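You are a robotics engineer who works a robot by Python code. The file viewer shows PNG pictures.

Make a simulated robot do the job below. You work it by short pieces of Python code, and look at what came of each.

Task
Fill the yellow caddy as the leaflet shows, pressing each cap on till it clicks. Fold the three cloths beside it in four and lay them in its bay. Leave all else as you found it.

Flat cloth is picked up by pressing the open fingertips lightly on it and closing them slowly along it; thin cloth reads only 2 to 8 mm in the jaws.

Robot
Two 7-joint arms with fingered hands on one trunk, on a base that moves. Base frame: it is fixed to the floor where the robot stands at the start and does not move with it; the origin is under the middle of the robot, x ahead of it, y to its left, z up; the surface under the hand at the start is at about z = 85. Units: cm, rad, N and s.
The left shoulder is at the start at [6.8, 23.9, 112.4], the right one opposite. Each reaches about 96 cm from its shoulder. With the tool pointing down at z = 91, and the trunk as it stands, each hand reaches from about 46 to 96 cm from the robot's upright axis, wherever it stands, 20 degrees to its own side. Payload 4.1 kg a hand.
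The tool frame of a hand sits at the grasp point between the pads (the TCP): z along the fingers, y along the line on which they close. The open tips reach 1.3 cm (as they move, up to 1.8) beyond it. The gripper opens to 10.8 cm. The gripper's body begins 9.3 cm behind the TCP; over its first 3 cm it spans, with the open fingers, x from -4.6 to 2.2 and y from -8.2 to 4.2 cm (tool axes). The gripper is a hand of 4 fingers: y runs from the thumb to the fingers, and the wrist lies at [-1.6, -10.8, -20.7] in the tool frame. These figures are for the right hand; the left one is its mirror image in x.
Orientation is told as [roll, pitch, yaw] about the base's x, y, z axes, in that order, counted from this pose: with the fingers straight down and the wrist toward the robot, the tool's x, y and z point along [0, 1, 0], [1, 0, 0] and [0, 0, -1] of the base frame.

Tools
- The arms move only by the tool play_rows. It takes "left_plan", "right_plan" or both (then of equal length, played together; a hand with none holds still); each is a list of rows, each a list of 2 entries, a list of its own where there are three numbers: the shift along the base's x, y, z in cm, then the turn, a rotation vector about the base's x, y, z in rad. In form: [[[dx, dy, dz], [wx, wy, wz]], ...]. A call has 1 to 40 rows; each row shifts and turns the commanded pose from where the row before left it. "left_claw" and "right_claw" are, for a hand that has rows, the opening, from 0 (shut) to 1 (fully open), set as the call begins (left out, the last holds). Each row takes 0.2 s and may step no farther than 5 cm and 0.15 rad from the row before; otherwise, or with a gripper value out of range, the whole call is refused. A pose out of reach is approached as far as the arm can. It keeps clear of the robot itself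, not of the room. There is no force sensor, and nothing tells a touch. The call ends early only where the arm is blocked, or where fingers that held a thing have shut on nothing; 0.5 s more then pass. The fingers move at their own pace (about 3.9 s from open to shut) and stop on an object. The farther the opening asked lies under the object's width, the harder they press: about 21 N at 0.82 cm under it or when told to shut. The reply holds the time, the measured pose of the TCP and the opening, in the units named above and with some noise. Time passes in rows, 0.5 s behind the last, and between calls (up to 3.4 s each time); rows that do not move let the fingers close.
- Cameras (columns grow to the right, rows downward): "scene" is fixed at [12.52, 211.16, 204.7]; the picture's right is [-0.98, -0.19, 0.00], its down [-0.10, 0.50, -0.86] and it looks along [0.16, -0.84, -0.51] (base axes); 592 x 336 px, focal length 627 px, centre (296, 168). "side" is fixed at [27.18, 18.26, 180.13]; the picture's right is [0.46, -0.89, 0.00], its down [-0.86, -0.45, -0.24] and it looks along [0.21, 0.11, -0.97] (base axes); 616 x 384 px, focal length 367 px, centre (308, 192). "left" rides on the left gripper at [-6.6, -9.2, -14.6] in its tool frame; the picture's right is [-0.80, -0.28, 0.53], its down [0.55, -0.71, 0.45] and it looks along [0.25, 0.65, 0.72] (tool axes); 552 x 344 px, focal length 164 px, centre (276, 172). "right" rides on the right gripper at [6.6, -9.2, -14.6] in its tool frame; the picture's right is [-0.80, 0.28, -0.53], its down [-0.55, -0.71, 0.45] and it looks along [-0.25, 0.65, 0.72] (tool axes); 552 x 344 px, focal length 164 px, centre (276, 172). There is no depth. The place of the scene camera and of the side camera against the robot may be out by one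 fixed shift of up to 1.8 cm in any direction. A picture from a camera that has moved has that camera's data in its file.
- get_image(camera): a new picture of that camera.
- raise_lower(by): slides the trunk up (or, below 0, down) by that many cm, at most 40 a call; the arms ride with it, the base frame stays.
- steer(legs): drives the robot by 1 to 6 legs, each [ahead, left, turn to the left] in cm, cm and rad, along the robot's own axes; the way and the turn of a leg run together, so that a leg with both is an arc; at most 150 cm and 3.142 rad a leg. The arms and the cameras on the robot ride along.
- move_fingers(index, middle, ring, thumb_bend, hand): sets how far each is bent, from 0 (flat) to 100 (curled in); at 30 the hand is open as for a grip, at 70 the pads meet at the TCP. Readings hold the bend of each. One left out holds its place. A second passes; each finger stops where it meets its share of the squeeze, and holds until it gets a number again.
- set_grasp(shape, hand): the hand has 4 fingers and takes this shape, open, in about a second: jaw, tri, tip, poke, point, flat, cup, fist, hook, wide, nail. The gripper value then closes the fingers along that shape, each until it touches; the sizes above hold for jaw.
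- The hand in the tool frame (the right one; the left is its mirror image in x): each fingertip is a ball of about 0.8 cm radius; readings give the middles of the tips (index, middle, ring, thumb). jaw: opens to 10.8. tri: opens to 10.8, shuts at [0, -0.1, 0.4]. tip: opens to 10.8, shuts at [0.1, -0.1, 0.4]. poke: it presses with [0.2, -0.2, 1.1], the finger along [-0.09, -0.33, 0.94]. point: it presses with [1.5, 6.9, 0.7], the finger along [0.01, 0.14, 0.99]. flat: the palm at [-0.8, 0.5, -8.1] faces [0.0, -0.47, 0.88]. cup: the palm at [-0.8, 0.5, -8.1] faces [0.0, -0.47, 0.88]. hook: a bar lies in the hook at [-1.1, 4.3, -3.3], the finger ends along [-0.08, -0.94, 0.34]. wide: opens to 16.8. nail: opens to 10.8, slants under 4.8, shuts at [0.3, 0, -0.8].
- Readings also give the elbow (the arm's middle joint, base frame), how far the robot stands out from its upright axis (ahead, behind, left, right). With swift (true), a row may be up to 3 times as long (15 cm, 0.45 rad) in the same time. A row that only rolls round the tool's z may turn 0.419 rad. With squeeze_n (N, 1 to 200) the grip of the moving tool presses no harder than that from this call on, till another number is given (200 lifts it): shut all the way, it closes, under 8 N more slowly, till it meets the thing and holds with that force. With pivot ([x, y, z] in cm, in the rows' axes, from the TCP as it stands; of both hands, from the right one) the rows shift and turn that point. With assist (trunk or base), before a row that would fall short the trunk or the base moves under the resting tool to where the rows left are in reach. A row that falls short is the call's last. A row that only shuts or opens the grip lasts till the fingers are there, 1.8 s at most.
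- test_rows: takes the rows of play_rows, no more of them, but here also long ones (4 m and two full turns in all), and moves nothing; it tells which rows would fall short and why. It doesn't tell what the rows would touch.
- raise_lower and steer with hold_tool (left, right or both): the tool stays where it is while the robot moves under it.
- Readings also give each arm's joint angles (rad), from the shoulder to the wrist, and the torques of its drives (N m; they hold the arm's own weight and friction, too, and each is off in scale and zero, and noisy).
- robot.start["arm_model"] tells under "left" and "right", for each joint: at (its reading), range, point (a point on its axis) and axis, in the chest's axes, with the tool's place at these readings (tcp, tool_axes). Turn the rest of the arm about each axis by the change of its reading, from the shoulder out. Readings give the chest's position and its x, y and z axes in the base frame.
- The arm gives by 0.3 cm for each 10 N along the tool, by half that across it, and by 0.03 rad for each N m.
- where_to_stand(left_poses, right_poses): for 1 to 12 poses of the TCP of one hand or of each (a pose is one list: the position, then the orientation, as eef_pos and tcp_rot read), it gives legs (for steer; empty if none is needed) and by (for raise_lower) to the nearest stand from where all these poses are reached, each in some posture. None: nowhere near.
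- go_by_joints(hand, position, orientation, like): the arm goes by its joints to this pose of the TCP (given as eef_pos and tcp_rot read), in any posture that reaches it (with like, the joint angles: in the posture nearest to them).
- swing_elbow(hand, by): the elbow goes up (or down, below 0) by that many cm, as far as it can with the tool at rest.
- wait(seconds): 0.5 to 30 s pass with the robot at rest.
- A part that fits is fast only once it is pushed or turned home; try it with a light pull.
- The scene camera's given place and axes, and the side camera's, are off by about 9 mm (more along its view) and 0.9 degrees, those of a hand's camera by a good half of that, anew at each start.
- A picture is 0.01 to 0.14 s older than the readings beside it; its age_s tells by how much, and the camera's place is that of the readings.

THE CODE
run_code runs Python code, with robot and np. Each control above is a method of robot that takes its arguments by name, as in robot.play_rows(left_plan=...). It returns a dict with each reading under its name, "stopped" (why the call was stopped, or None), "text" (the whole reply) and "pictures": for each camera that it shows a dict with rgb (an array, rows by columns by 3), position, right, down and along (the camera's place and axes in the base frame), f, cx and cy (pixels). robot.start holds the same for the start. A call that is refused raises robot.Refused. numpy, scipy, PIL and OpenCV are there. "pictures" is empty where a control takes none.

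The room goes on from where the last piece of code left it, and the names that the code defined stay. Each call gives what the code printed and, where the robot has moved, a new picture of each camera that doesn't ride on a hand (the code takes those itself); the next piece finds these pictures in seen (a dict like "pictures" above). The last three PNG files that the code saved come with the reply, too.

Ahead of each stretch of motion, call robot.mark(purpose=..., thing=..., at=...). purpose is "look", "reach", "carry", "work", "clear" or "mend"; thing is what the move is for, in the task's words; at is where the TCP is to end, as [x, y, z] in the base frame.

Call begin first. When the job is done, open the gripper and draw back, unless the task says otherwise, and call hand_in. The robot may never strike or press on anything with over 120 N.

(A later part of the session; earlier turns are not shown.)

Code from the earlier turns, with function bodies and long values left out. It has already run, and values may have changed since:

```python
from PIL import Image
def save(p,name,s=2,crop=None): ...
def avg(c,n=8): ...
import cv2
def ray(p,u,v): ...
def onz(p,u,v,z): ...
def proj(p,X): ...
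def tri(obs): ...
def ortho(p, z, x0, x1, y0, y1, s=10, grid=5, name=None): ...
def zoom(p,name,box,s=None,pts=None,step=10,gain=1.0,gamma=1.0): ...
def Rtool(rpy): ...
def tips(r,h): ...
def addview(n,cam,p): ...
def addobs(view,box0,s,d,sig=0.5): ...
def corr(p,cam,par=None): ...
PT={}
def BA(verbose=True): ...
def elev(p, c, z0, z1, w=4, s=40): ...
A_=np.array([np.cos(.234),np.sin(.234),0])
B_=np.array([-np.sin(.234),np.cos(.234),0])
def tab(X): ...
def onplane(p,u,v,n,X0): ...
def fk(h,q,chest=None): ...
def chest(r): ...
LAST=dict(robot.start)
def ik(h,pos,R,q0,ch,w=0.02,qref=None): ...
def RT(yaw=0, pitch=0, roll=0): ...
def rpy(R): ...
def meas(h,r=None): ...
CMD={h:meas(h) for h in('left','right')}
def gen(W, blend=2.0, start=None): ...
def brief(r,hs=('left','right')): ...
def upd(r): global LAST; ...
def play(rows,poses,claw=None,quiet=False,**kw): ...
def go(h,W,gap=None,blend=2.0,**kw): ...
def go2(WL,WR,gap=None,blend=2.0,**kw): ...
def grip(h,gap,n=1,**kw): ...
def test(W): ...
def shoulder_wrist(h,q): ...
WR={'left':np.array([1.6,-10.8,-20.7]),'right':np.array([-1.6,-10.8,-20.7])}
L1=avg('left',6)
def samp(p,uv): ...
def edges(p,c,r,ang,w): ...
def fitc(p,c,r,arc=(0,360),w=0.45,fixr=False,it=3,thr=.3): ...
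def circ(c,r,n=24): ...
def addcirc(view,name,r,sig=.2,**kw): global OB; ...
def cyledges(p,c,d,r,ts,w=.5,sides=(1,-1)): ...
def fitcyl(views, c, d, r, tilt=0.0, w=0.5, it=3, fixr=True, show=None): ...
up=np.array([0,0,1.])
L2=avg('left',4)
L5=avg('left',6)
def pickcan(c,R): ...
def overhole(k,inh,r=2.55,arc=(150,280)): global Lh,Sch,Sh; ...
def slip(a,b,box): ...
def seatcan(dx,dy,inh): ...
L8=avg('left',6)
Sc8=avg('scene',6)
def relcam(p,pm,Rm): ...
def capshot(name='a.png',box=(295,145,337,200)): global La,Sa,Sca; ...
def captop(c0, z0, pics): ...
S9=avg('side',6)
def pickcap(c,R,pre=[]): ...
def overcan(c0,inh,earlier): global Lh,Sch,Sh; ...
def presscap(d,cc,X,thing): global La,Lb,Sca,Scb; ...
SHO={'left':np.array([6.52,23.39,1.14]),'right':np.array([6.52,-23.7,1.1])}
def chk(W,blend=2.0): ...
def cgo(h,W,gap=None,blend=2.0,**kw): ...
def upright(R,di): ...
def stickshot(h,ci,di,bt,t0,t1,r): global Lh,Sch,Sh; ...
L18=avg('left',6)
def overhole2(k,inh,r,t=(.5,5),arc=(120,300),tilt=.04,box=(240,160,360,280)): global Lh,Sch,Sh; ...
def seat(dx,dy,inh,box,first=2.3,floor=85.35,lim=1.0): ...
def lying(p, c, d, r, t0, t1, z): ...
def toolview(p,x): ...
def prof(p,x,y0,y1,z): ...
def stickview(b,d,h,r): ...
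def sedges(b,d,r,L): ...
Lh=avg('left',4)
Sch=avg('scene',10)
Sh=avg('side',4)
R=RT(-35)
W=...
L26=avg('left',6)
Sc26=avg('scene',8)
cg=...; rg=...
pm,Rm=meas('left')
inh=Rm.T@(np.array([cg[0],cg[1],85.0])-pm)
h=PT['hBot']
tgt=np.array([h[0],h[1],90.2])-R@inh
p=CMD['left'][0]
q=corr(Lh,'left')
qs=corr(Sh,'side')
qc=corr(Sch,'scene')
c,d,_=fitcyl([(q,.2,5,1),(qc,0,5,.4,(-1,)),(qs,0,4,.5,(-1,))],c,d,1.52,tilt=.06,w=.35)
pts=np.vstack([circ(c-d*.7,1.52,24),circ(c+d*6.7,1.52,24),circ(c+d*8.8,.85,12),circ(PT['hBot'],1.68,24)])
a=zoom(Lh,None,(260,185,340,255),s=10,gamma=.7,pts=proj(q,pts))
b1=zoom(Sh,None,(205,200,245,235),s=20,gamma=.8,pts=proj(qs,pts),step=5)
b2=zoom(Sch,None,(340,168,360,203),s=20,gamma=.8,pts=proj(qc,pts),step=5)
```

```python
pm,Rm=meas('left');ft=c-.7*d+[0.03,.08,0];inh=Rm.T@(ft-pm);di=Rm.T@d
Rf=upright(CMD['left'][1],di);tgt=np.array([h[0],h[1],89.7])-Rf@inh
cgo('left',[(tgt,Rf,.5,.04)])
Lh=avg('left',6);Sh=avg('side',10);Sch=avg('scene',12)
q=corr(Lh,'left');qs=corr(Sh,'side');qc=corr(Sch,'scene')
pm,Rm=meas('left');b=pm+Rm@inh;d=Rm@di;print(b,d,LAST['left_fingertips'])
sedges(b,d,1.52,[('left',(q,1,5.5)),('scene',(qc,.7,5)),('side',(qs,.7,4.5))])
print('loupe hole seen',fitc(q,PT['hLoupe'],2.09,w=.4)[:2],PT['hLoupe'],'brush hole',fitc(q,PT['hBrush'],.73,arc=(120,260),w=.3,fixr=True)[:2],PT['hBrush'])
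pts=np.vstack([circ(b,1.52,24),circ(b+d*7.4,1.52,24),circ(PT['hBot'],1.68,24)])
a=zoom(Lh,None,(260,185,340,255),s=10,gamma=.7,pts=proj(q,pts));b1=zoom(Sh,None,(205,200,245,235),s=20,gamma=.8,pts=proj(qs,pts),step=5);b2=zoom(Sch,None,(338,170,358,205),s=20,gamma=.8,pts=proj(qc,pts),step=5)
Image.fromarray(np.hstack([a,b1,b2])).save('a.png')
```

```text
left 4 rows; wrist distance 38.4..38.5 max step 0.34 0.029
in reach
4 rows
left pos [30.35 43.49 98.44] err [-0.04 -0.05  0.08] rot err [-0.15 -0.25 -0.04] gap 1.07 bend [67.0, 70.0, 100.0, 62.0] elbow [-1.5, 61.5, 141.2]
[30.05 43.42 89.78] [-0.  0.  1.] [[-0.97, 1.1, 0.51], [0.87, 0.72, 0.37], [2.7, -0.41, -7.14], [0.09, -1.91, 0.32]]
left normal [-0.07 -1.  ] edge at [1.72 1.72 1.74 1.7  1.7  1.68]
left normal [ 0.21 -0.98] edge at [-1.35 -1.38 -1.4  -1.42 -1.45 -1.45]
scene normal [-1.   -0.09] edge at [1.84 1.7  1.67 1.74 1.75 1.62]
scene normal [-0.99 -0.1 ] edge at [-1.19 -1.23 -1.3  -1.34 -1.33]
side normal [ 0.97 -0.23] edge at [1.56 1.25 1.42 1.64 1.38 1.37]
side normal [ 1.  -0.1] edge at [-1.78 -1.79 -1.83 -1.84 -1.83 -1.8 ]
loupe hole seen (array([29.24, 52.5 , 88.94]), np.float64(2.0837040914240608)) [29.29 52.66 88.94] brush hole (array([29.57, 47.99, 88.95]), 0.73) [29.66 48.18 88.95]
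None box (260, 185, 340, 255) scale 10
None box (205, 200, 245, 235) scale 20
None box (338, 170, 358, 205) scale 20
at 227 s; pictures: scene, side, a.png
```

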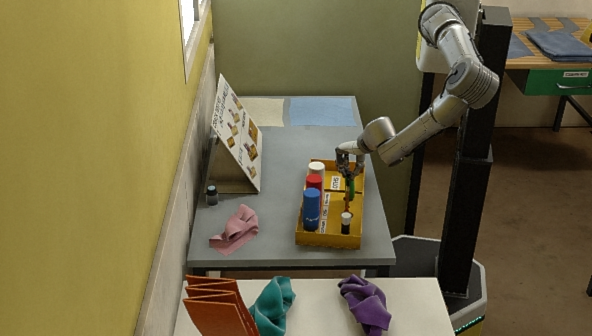

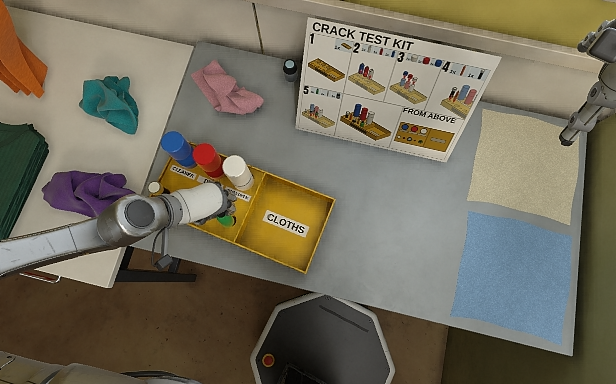

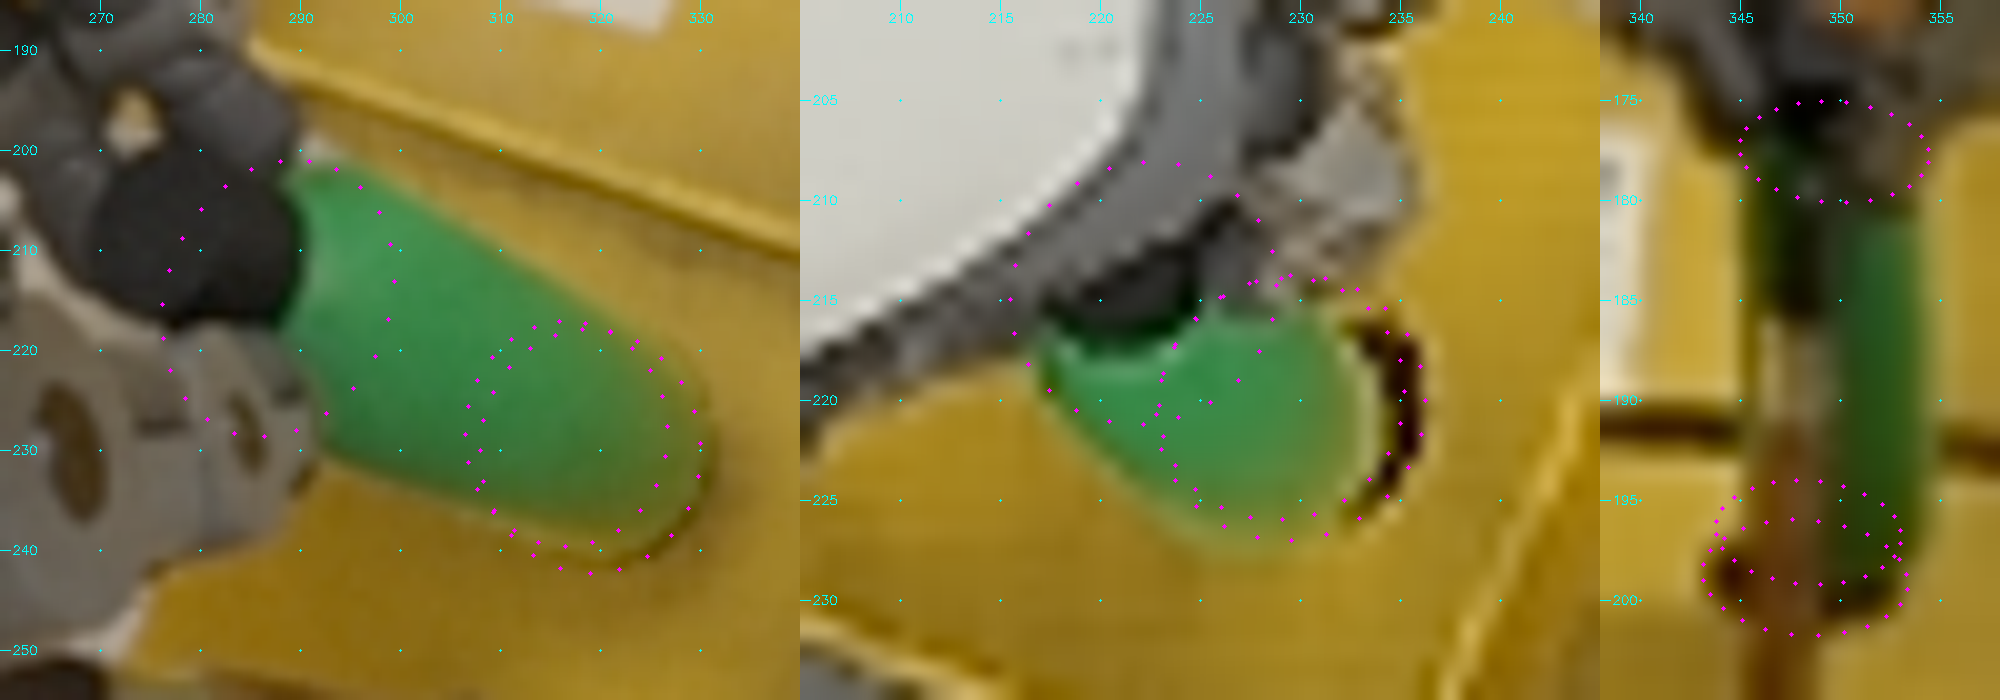

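```python
seat(.28,.1,inh,(272,200,300,226),first=1.9,floor=85.4)
print(LAST['left_fingertips'])
La=avg('left',3);Sca=avg('scene',8)
a=zoom(La,None,(250,180,350,270),s=7,gamma=.7);b2=zoom(Sca,None,(325,160,375,223),s=10,gamma=.8,step=5)
Image.fromarray(np.hstack([a,b2])).save('a.png')
cl,_,rl=fitcyl([(corr(L2,'left'),-2,.8,1),(corr(L8,'left'),-2,.8,1),(corr(Sc26,'scene'),-2,.8,.5),(corr(L26,'left'),-2,.8,.7)],[74.6,49.6,87.5],up,1.9,fixr=False,w=.35)
ims=[elev(corr(p,c_),cl,83,94,3.2,45) for p,c_ in [(Sc26,'scene'),(L8,'left'),(L26,'left'),(L2,'left')]]
Image.fromarray(np.hstack(ims)).save('b.png')
```

```text
6 rows
left pos [30.66 43.55 96.54] err [-0.01 -0.09  0.08] rot err [-0.25 -0.19 -0.05] gap 1.18 bend [67.0, 70.0, 100.0, 61.0] elbow [-1.2, 61.51, 139.3]
in-hand shift [0.12 0.12] match 0.98
5 rows
left pos [30.61 43.56 94.06] err [-0.06 -0.08  0.08] rot err [-0.25 -0.19 -0.05] gap 1.11 bend [67.0, 70.0, 100.0, 62.0] elbow [-1.3, 61.2, 136.8]
[[-0.95, 0.99, 0.42], [0.92, 0.87, 0.28], [2.7, -0.39, -7.07], [0.09, -1.91, 0.32]]
None box (250, 180, 350, 270) scale 7
None box (325, 160, 375, 223) scale 10
cyl [74.7  49.59 87.5 ] dir [0.0, 0.0, 1.0] r 1.91 res [np.float64(0.046), np.float64(0.031), np.float64(0.148), np.float64(0.099)] [50, 50, 50, 50]
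at 231 s; pictures: scene, side, a.png, b.png
```

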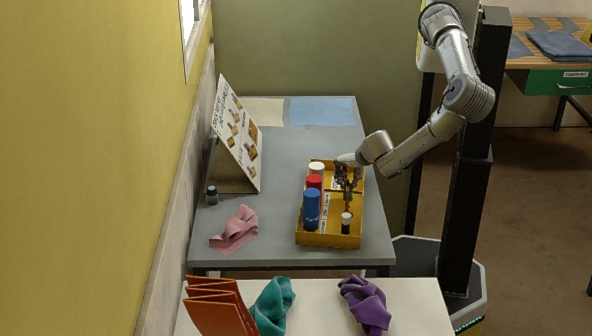

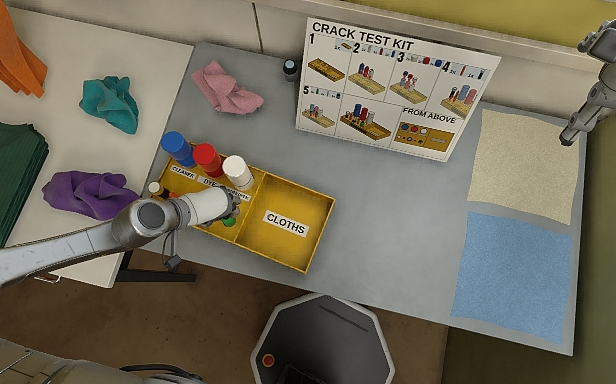

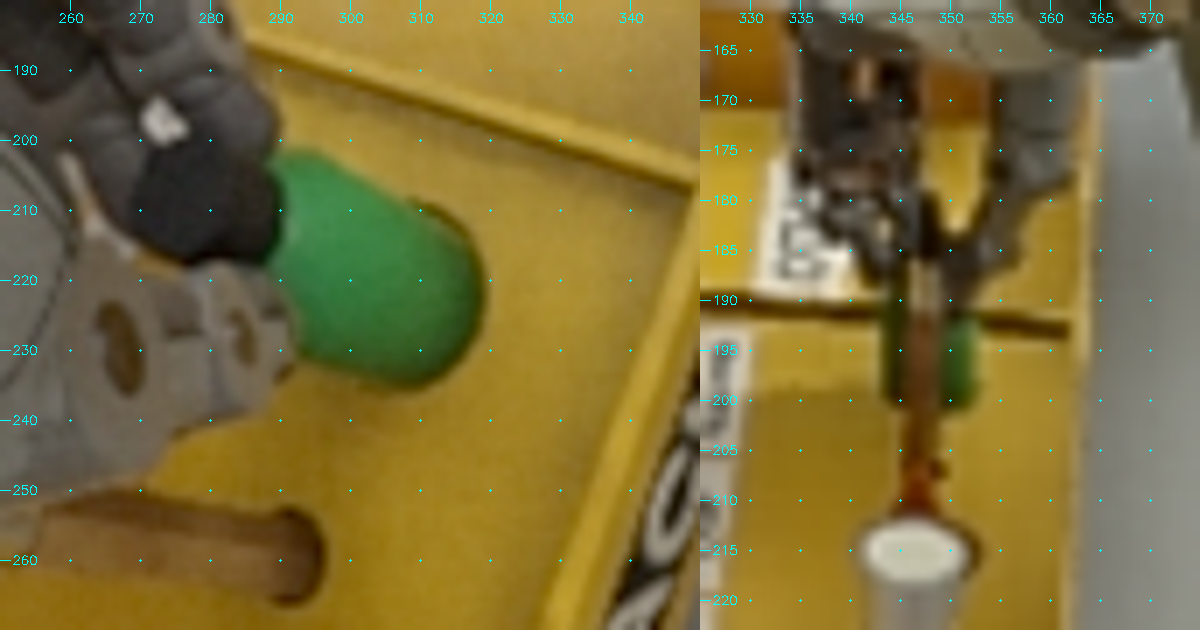

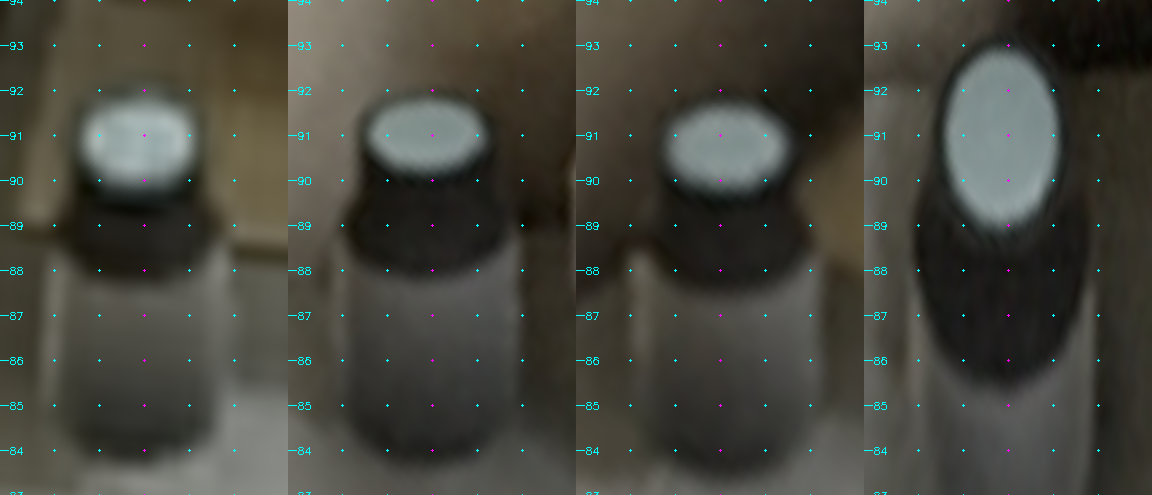

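```python
def hline(obs):
    A=[];b=[]
    for p,u,v in obs:
        d=ray(p,u,v);n=np.array([-d[1],d[0]]);n/=np.linalg.norm(n);A.append(n);b.append(n@p['position'][:2])
    X=np.linalg.lstsq(np.array(A),np.array(b),rcond=None)[0];print('resid',np.array(A)@X-b);return X
X=hline([(corr(L1,'left'),275,185.5),(corr(L1,'left'),299,203),(corr(L8,'left'),201,85),(corr(L8,'left'),257,139),(corr(L26,'left'),204,101),(corr(L26,'left'),251,144),(corr(S9,'side'),254,5)])
print('wall seam',X,tab([X[0],X[1],90]))
# rail edges: lines along the wall, from two heights of view
def railline(obs):
    A=[];b=[]
    for p,u,v in obs:
        d=ray(p,u,v);o=tab(p['position']);n=np.array([-d[2],d@A_]);n/=np.linalg.norm(n);A.append(n);b.append(n@o[[0,2]])
    return np.linalg.lstsq(np.array(A),np.array(b),rcond=None)[0]
print('rail low edge',railline([(corr(L1,'left'),140+520/3,322/3),(corr(L18,'left'),180+150/4,60+212/4),(corr(L5,'left'),200+90/3,20+262/3)]))
print('rail top edge',railline([(corr(L1,'left'),140+500/3,207/3),(corr(S9,'side'),560,52.5),(corr(L18,'left'),180+90/4,60+62/4)]))
def handmodel(g,h='left'):
    yt=g/2+.75;pp=5.2-(4.3-g)*.27;S=[]
    for x in (-1.05,1.0): S+=[(x,yt,.4,.85),(x,yt+1.3,-1.4,.95),(x,pp,-4,1.05),(x,(pp+3.2)/2,-6.2,1.05),(x*1.15,3.2,-8.3,1.3)]
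    S+=[(3.2,3,-8.3,1.3),(3,3.5,-6,1.05),(2.9,3.9,-3.7,1.05),(2.8,2.1,-3.8,.95),(2.7,.4,-3.9,.95),(2.7,-.6,-6.5,.85)]
    S+=[(.2,-yt-.1,.3,.9),(.2,-yt-.6,-2,1.1),(.1,-yt-1.2,-5,1.4),(.3,-3.8,-8,1.9)]
    for x in(-.5,1.3,3.1): S+=[(x,2,-10,2),(x,-1,-11.5,2),(x,-4,-13,2)]
    S+=[(1.6,-7,-15.7,3.6),(1.6,-10.8,-20.7,6),(-6.6,-9.2,-14.6,2.3),(-3.5,-8.5,-15.5,1)]
    S=np.array(S)
    if h=='right': S[:,0]*=-1
    return S
pm,Rm=np.array([52.33,57.47,93.91]),RT(0);S=handmodel(8.3);qc=corr(Sc8,'scene')
im=zoom(Sc8,None,(235,120,335,215),s=9,gamma=.8)
for s_ in S:
    Xw=pm+Rm@s_[:3];u,v=proj(qc,Xw);rr=s_[3]*627/((Xw-qc['position'])@qc['along'])
    cv2.circle(im,(int((u-235)*9),int((v-120)*9)),int(rr*9),(255,0,255),1)
Image.fromarray(im).save('a.png')
```

```text
resid [ 0.05  0.01 -0.09 -0.2   0.18 -0.05  0.13]
wall seam [78.48 60.96] [63.34 93.98 90.  ]
rail low edge [ 60.99 105.96]
rail top edge [ 62.33 109.3 ]
None box (235, 120, 335, 215) scale 9
at 231 s; pictures: a.png
```

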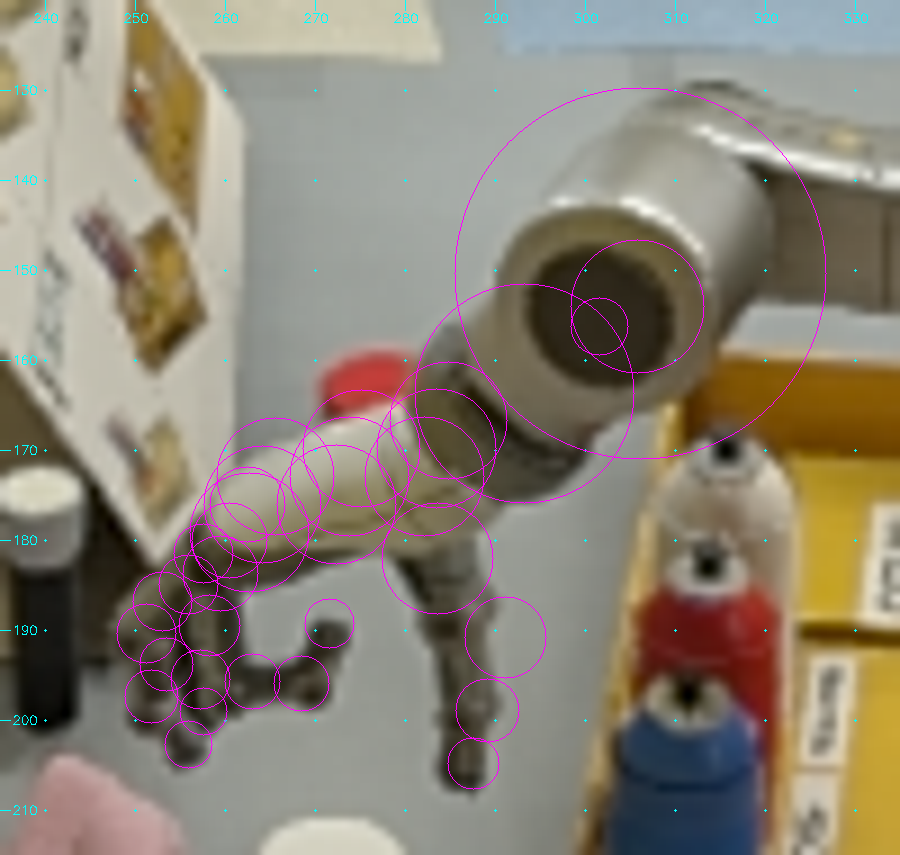

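```python
LB=np.array([60.67,40.9,85.38]);LU=np.array([75.37,44.4,111.55])-LB;LW=-B_*41.8
def dseg(X,a,b):
    a=np.array(a,float);b=np.array(b,float);t=np.clip((X-a)@(b-a)/((b-a)@(b-a)),0,1);return np.linalg.norm(X-a-t[:,None]*(b-a),axis=1)
def clear(pos,R,g,h='left',skip=()):
    S=handmodel(g,h);X=np.array(pos)+S[:,:3]@R.T;r=S[:,3];T_=tab(X);D={}
    D['wall']=63.3-T_[:,0]-r
    D['rail']=np.hypot(np.clip(61-T_[:,0],0,None),np.clip(np.abs(X[:,2]-108)-2.3,0,None))-r
    u=np.clip((X-LB)@LU/(LU@LU),0,1);w=np.clip((X-LB)@LW/(LW@LW),0,1)
    D['leaflet']=np.linalg.norm(X-LB-u[:,None]*LU-w[:,None]*LW,axis=1)-r-.3
    D['partition']=np.where(X[:,2]-r<138,T_[:,1]+2.3-r,99)
    for k,top,rr in [('hCle',101.5,2.6),('hDye',101.5,2.6),('hDev',101.5,2.6),('hTorch',95.7,1.6),('hCray',95.5,.78),('hBrush',99.4,.6),('hBot',95,1.5)]:
        dxy=np.clip(np.linalg.norm(X[:,:2]-PT[k][:2],axis=1)-rr,0,None);D[k]=np.hypot(dxy,np.clip(X[:,2]-top,0,None))-r
    cs=[PT['cNL'],PT['cNR'],PT['cFR'],PT['cFR']+PT['cNL']-PT['cNR']]
    D['rim']=np.min([dseg(np.c_[X[:,:2],np.maximum(X[:,2],89.9)],cs[i]*[1,1,0]+[0,0,89.9],cs[(i+1)%4]*[1,1,0]+[0,0,89.9]) for i in range(4)]+[dseg(np.c_[X[:,:2],np.maximum(X[:,2],89.9)],PT['dF'],PT['dN'])],0)-r-.25
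    D={k:v.min() for k,v in D.items() if k not in skip};k=min(D,key=D.get);return round(D[k],2),k
def wd(pos,R,h='left'):
    c,Rc=chest(LAST);return round(float(np.linalg.norm(np.array(pos)+R@WR[h]-c-Rc@SHO[h])),1)
lp=np.array([74.68,49.63,90.3]);lh=np.array([*PT['hLoupe'][:2],90.65])
for roll in (0,5,10):
  for pitch in (0,6):
    o=[]
    for yaw in range(-80,40,10):
        R=RT(yaw,pitch,roll);p=lp-R@[0,0,.4];o.append((min(clear(p+[0,0,z],R,4.6) for z in(0,1.5,3)),yaw,wd(p,R)))
    o2=[]
    for yaw in range(-50,40,5):
        R=RT(yaw,pitch,roll);p=lh-R@[0,0,.4];o2.append((min(clear(p+[0,0,z],R,4.0) for z in(0,2,4,6,8)),yaw))
    print(roll,pitch,'pick',[(float(a[0]),a[1],b,c) for a,b,c in sorted(o,reverse=True)[:3]],'place',[(float(a[0]),a[1],b) for a,b in sorted(o2,reverse=True)[:2]])
```

```text
0 0 pick [(0.09, 'rail', -20, 73.0), (0.04, 'rail', -30, 74.5), (0.02, 'rail', -40, 76.1)] place [(1.13, 'hCray', -20), (0.97, 'hBrush', -25)]
0 6 pick [(0.44, 'wall', -10, 70.6), (0.4, 'rail', -20, 72.2), (0.39, 'wall', 10, 68.4)] place [(0.82, 'hBrush', -25), (0.77, 'hCray', -20)]
5 0 pick [(0.21, 'rail', -60, 77.9), (0.15, 'wall', -10, 70.6), (0.1, 'rail', -50, 76.2)] place [(0.93, 'hBrush', -10), (0.9, 'hCray', -5)]
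5 6 pick [(0.61, 'rail', -20, 71.0), (0.6, 'wall', -10, 69.6), (0.46, 'rail', -30, 72.6)] place [(0.76, 'hBrush', -10), (0.72, 'hCray', -5)]
10 0 pick [(0.99, 'rail', -70, 78.0), (0.75, 'rail', -60, 76.2), (0.55, 'rail', -50, 74.6)] place [(1.04, 'hCray', 15), (1.01, 'hBrush', 10)]
10 6 pick [(1.03, 'rail', -70, 78.8), (0.97, 'rail', -20, 69.8), (0.94, 'rail', -60, 76.8)] place [(0.81, 'hBrush', 20), (0.67, 'hCray', 25)]
at 231 s; pictures: none, as the robot has not moved
```

```python
def pathclear(W,g,h='left',blend=2.0,skip=(),first=0):
    rows,poses=gen({h:W},blend);c=[(clear(p,R,g,h,skip),i) for i,(p,R) in enumerate(poses[h]) if i>=first];m=min(c);print('least clearance',m);return m[0][0]
RL=RT(-18,6,9);lp=np.array([74.68,49.63,90.2]);pl=lp-RL@[.05,-.05,.4]
print([clear(pl+[0,0,z],RL,4.4) for z in (0,1.5,3,4)],wd(pl,RL))
print([(y,min(clear(lh-RT(y,6,9)@[0,0,.4]+[0,0,z],RT(y,6,9),4.0) for z in(0,2,4,6,8))) for y in (0,5,10,15,20)])
p=CMD['left'][0]
W=[(p,None,1,.1,3),(p+[0,0,4],None,2),([34,37,101],None,3.5),([47,36,103],RT(-25),4.5),([60,47,101],RT(-20,4,6),4.5),(pl+[-4,1,4.5],RL,4),(pl+[-.6,.2,3.2],RL,2)]
pathclear(W,4.2,blend=2.5,skip=('hBot',));chk({'left':W},2.5)
```

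```text
[(np.float64(1.03), 'wall'), (np.float64(1.03), 'wall'), (np.float64(0.95), 'rail'), (np.float64(0.55), 'rail')] 69.8
[(0, (np.float64(0.43), 'hBrush')), (5, (np.float64(0.53), 'hBrush')), (10, (np.float64(0.65), 'hBrush')), (15, (np.float64(0.79), 'hBrush')), (20, (np.float64(0.75), 'hCray'))]
least clearance ((np.float64(1.33), 'rail'), 22)
left 22 rows; wrist distance 35.3..68.0 max step 4.40 0.060
in reach
at 231 s; pictures: scene, side
```

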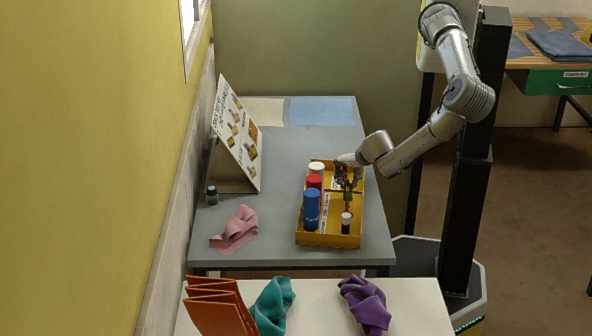

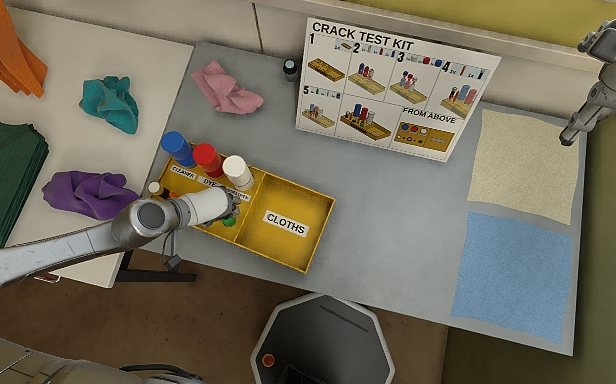

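```python
robot.mark(purpose='reach',thing='loupe',at=pl.tolist())
go('left',W,gap=4.4,blend=2.5)
print(LAST['left_fingertips'])
L27=avg('left',6);Sc27=avg('scene',8);S27=avg('side',4);q=corr(L27,'left')
c27=fitc(q,[74.68,49.63,91.0],1.23,w=.3);print(c27[:4])
zoom(L27,'a.png',(200,100,420,300),s=4,gamma=.6,step=20,pts=proj(q,np.vstack([c27[4],tips(LAST,'left')])));
zoom(Sc27,'b.png',(180,130,380,250),s=7,gamma=.8,step=20);
```

```text
22 rows
left pos [74.02 49.65 93.77] err [-0.03 -0.07 -0.02] rot err [-0.01 -0.01  0.12] gap 4.29 bend [54.0, 54.0, 95.0, 54.0] elbow [31.7, 52.6, 131.7]
[[-0.88, 2.89, 0.5], [0.92, 2.89, 0.43], [2.69, -0.64, -5.93], [0.32, -2.99, 0.24]]
(array([74.63, 49.49, 91.  ]), np.float64(1.2352311912579068), np.float64(0.008261591599632356), 60)
a.png box (200, 100, 420, 300) scale 4
b.png box (180, 130, 380, 250) scale 7
at 237 s; pictures: scene, side, a.png, b.png
```

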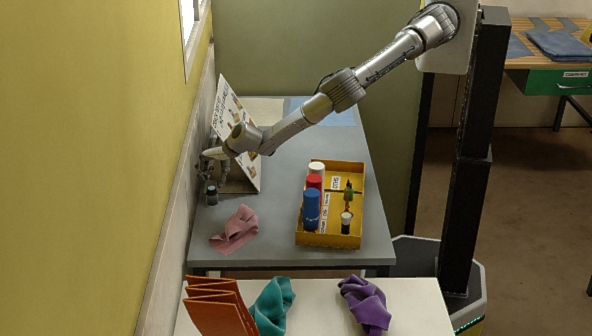

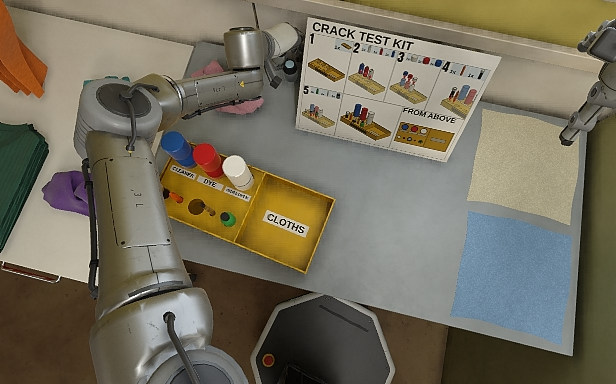

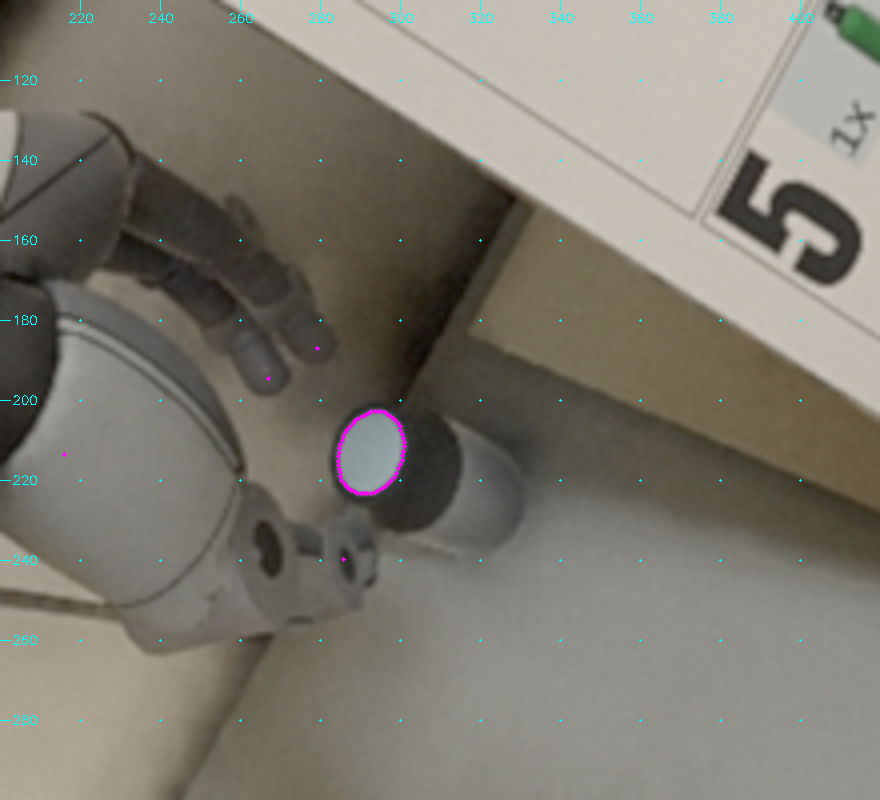

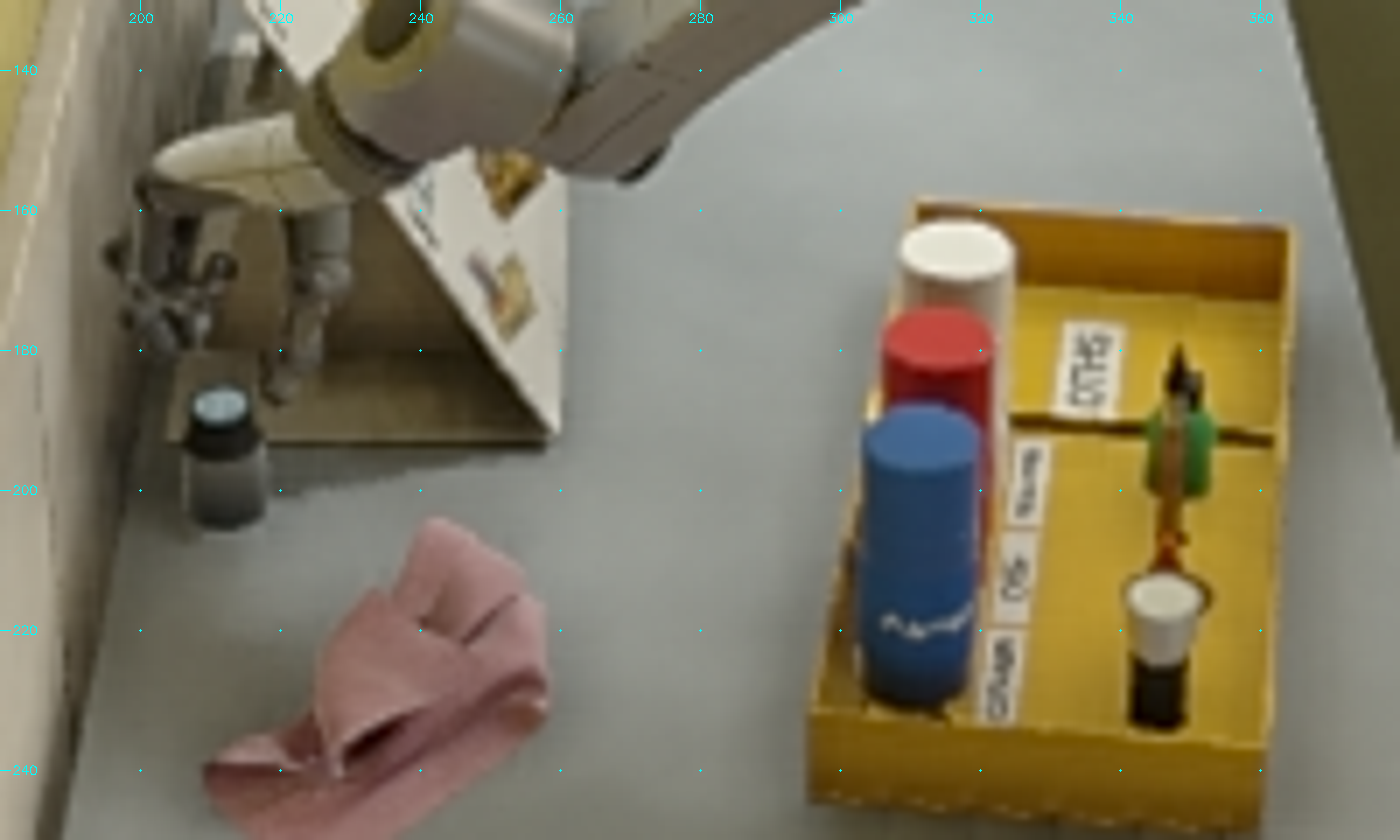

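```python
lp=np.array([74.64,49.52,90.22]);pl=lp-RL@[.05,-.05,.4]
go('left',[(pl+[0,0,1.8],RL,.8),(pl,RL,.8)])
grip('left',0,2,squeeze_n=6);print(LAST['left_fingertips'],tips(LAST,'left'))
pm,Rm=meas('left');inh=Rm.T@(np.array([lp[0],lp[1],85.0])-pm);di=Rm.T@up;print(inh)
L28=avg('left',3)
robot.mark(purpose='carry',thing='loupe',at=[29.3,52.7,91])
go('left',[(pl+[-.3,0,1.2],RL,.7),(pl+[-2,.3,2.5],RL,1.2)]);print(LAST['left_fingertips'])
L29=avg('left',3);Sc29=avg('scene',8);slip(L28,L29,(266,196,306,226))
a=zoom(L28,None,(245,180,335,260),s=7,gamma=.6);b=zoom(L29,None,(245,180,335,260),s=7,gamma=.6);c_=zoom(Sc29,None,(195,160,235,216),s=10,gamma=.7,step=5)
Image.fromarray(np.hstack([a,b,c_])).save('a.png')
```

```text
7 rows
left pos [74.55 49.34 90.57] err [-0.06 -0.07 -0.04] rot err [-0.01 -0.01  0.12] gap 4.29 bend [54.0, 54.0, 95.0, 54.0] elbow [32.6, 50.8, 129.1]
2 rows
left pos [74.55 49.35 90.61] err [-0.06 -0.06 -0.  ] rot err [-0.01 -0.01  0.12] gap 2.89 bend [60.0, 60.0, 99.0, 58.0] elbow [32.6, 50.8, 129.1]
[[-1.06, 2.16, 0.49], [0.88, 2.18, 0.36], [2.66, -0.72, -6.78], [0.13, -2.42, 0.31]] [[76.36 47.75 90.19]
 [76.92 49.56 90.62]
 [73.64 51.29 97.61]
 [72.34 50.25 90.07]]
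[-0.69 -0.55  5.54]
6 rows
left pos [72.56 49.58 93.14] err [-0.05 -0.13  0.03] rot err [ 0.08 -0.1   0.14] gap 2.77 bend [60.0, 60.0, 100.0, 59.0] elbow [30.2, 53.5, 130.8]
[[-1.06, 2.16, 0.49], [0.88, 2.18, 0.36], [2.65, -0.58, -6.85], [0.13, -2.42, 0.31]]
in-hand shift [ 0.22 -0.09] match 0.99
None box (245, 180, 335, 260) scale 7
None box (245, 180, 335, 260) scale 7
None box (195, 160, 235, 216) scale 10
at 242 s; pictures: scene, side, a.png
```

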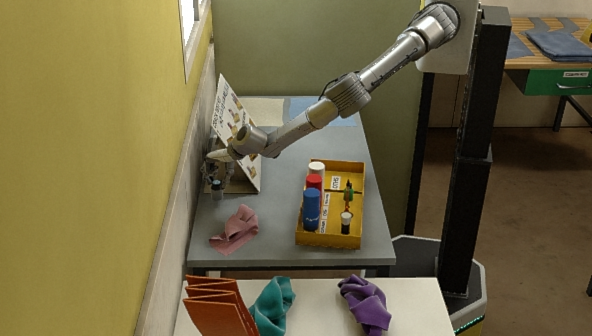

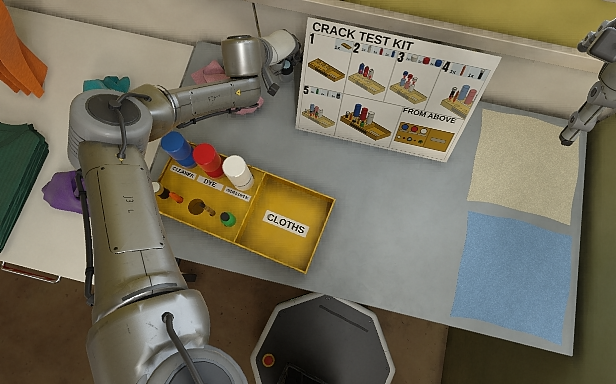

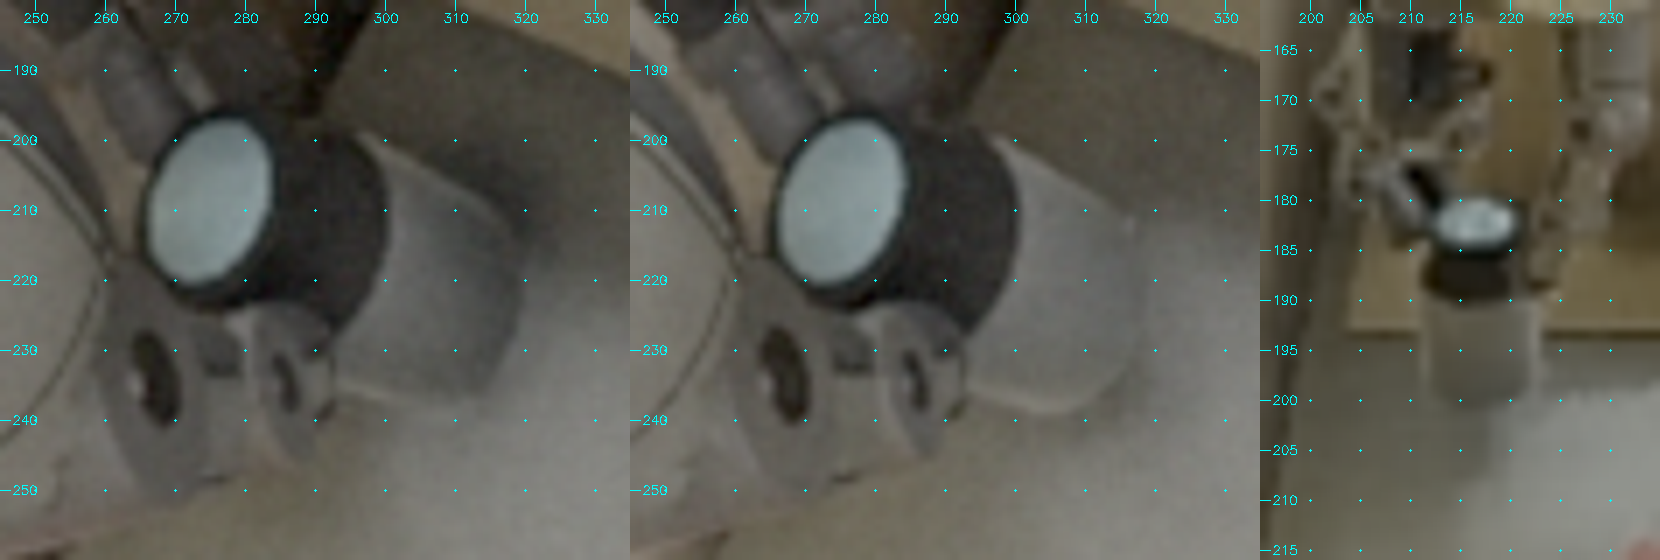

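```python
h=PT['hLoupe'];RP=RT(15,6,9);tgt=np.array([h[0],h[1],89.8])-RP@inh
W=[([66,51,98],None,3),([51,52.7,109],None,4.5),([33,52.7,108.7],None,4),([29.6,52.7,104.5],RT(-10,6,9),3),(tgt+[0,0,4],RT(8,6,9),2.5,.1),(tgt,RP,1.2)]
pathclear(W,2.8,blend=2.5)
rows,poses=gen({'left':W},2.5);print('foot over cans',min((p+R@inh)[2] for p,R in poses['left'] if 35<p[0]<45))
cgo('left',W,blend=2.5)
Lh=avg('left',6);Sh=avg('side',10);Sch=avg('scene',12)
q=corr(Lh,'left');qs=corr(Sh,'side');qc=corr(Sch,'scene')
pm,Rm=meas('left');b=pm+Rm@inh;d=Rm@di;print(b,d,h,LAST['left_fingertips']);slip(L29,Lh,(266,196,306,226))
sedges(b,d,1.9,[('left',(q,.5,3.5)),('scene',(qc,.5,3.5)),('side',(qs,.5,3.5))])
print('lens',fitc(q,b+6*d,1.23,w=.3)[:3],b+6*d);print('hole',fitc(q,h,2.09,arc=(160,290),w=.25,fixr=True)[:4],'bottle hole/brush hole',fitc(q,PT['hBrush'],.73,arc=(160,300),w=.2,fixr=True)[:2],PT['hBrush'])
pts=np.vstack([circ(b,1.9,24),circ(b+d*4,1.9,24),circ(b+d*6,1.23,16),circ(h,2.09,24)])
a=zoom(Lh,None,(255,180,345,255),s=9,gamma=.7,pts=proj(q,pts));b1=zoom(Sh,None,(170,180,215,225),s=15,gamma=.8,pts=proj(qs,pts),step=5);b2=zoom(Sch,None,(335,180,360,225),s=15,gamma=.8,pts=proj(qc,pts),step=5)
Image.fromarray(np.hstack([a,b1,b2])).save('a.png')
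```

```text
least clearance ((np.float64(2.05), 'leaflet'), 1)
foot over cans 103.15146856076565
left 23 rows; wrist distance 35.8..66.9 max step 4.33 0.096
in reach
23 rows
left pos [29.31 52.41 95.49] err [-0.   -0.06  0.08] rot err [-0.11 -0.05 -0.  ] gap 2.77 bend [60.0, 60.0, 100.0, 59.0] elbow [-15.7, 49.8, 123.2]
[29.3  52.59 89.88] [-0.  0.  1.] [29.29 52.66 88.94] [[-0.92, 2.04, 0.45], [0.83, 2.19, 0.34], [2.71, -0.44, -7.05], [0.13, -2.38, 0.23]]
in-hand shift [ 0.03 -0.22] match 0.89
left normal [ 0.76 -0.65] edge at [2.21 1.99 2.   2.05 1.77 2.02]
left normal [ 0.92 -0.4 ] edge at [-1.8  -1.8  -1.78 -1.97 -1.54 -2.12]
scene normal [-1.   -0.09] edge at [1.59 1.6  1.62 1.71 1.69 1.67]
scene normal [-0.99 -0.11] edge at [-2.14 -2.16 -2.14 -2.06 -2.05 -2.04]
side normal [ 0.99 -0.17] edge at [1.71 1.9  1.98 2.05 2.1  2.1 ]
side normal [ 1.   -0.05] edge at [-1.82 -1.85 -1.75 -1.96 -2.24 -2.22]
lens (array([29.5 , 52.49, 95.88]), np.float64(1.2221176472706063), np.float64(0.008668046627852366)) [29.29 52.6  95.88]
hole (array([29.35, 52.74, 88.94]), 2.09, np.float64(0.008974984224211058), 60) bottle hole/brush hole (array([29.72, 48.18, 88.95]), 0.73) [29.66 48.18 88.95]
None box (255, 180, 345, 255) scale 9
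None box (170, 180, 215, 225) scale 15
None box (335, 180, 360, 225) scale 15
at 249 s; pictures: scene, side, a.png
```

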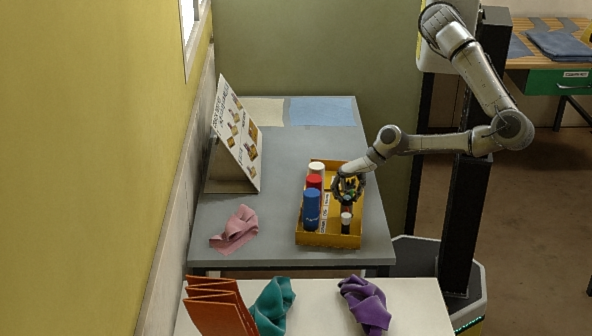

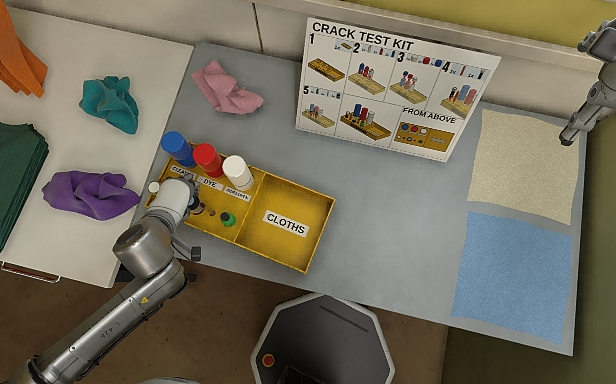

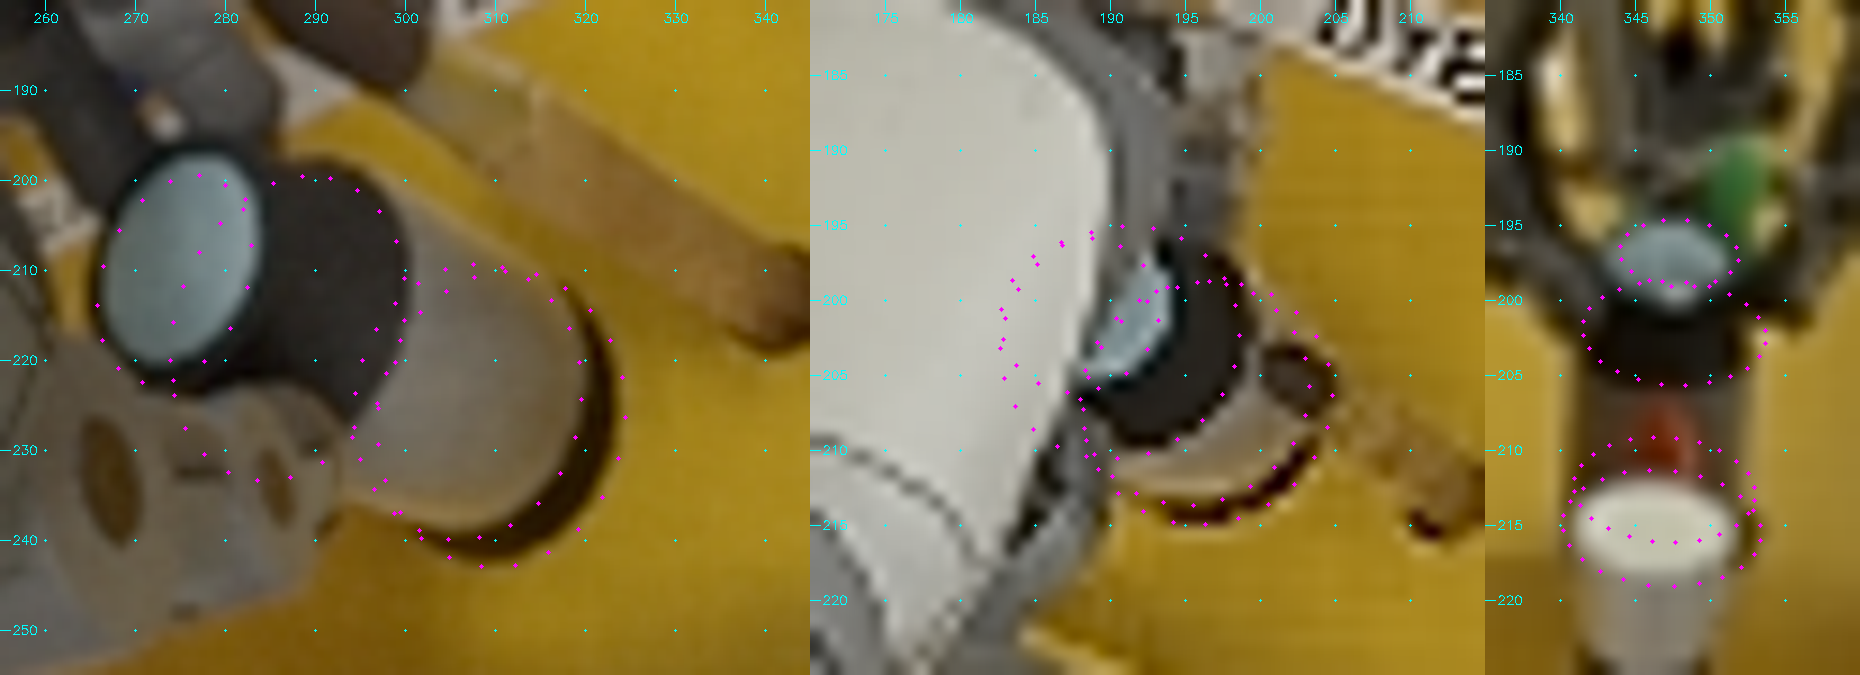

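```python
seat(-.1,.16,inh,(266,196,300,222),first=1.9,floor=85.38)
print(LAST['left_fingertips'],tips(LAST,'left'))
La=avg('left',3);Sca=avg('scene',8)
a=zoom(La,None,(240,160,360,260),s=6,gamma=.7);b2=zoom(Sca,None,(325,170,375,230),s=10,gamma=.8,step=5)
Image.fromarray(np.hstack([a,b2])).save('a.png')
```

```text
6 rows
left pos [29.19 52.59 93.58] err [-0.02 -0.04  0.07] rot err [-0.11 -0.05 -0.  ] gap 2.77 bend [60.0, 60.0, 100.0, 59.0] elbow [-15.6, 48.9, 122.0]
in-hand shift [ 0.05 -0.02] match 1.00
5 rows
left pos [29.18 52.55 91.15] err [-0.03 -0.08  0.23] rot err [ 0.01 -0.07  0.01] gap 2.77 bend [60.0, 60.0, 100.0, 59.0] elbow [-15.4, 47.7, 120.4]
[[-0.92, 2.04, 0.45], [0.83, 2.19, 0.34], [2.71, -0.44, -7.05], [0.13, -2.38, 0.23]] [[31.42 52.28 90.78]
 [31.08 53.96 91.18]
 [27.59 53.75 98.45]
 [26.87 52.1  90.69]]
None box (240, 160, 360, 260) scale 6
None box (325, 170, 375, 230) scale 10
at 252 s; pictures: scene, side, a.png
```

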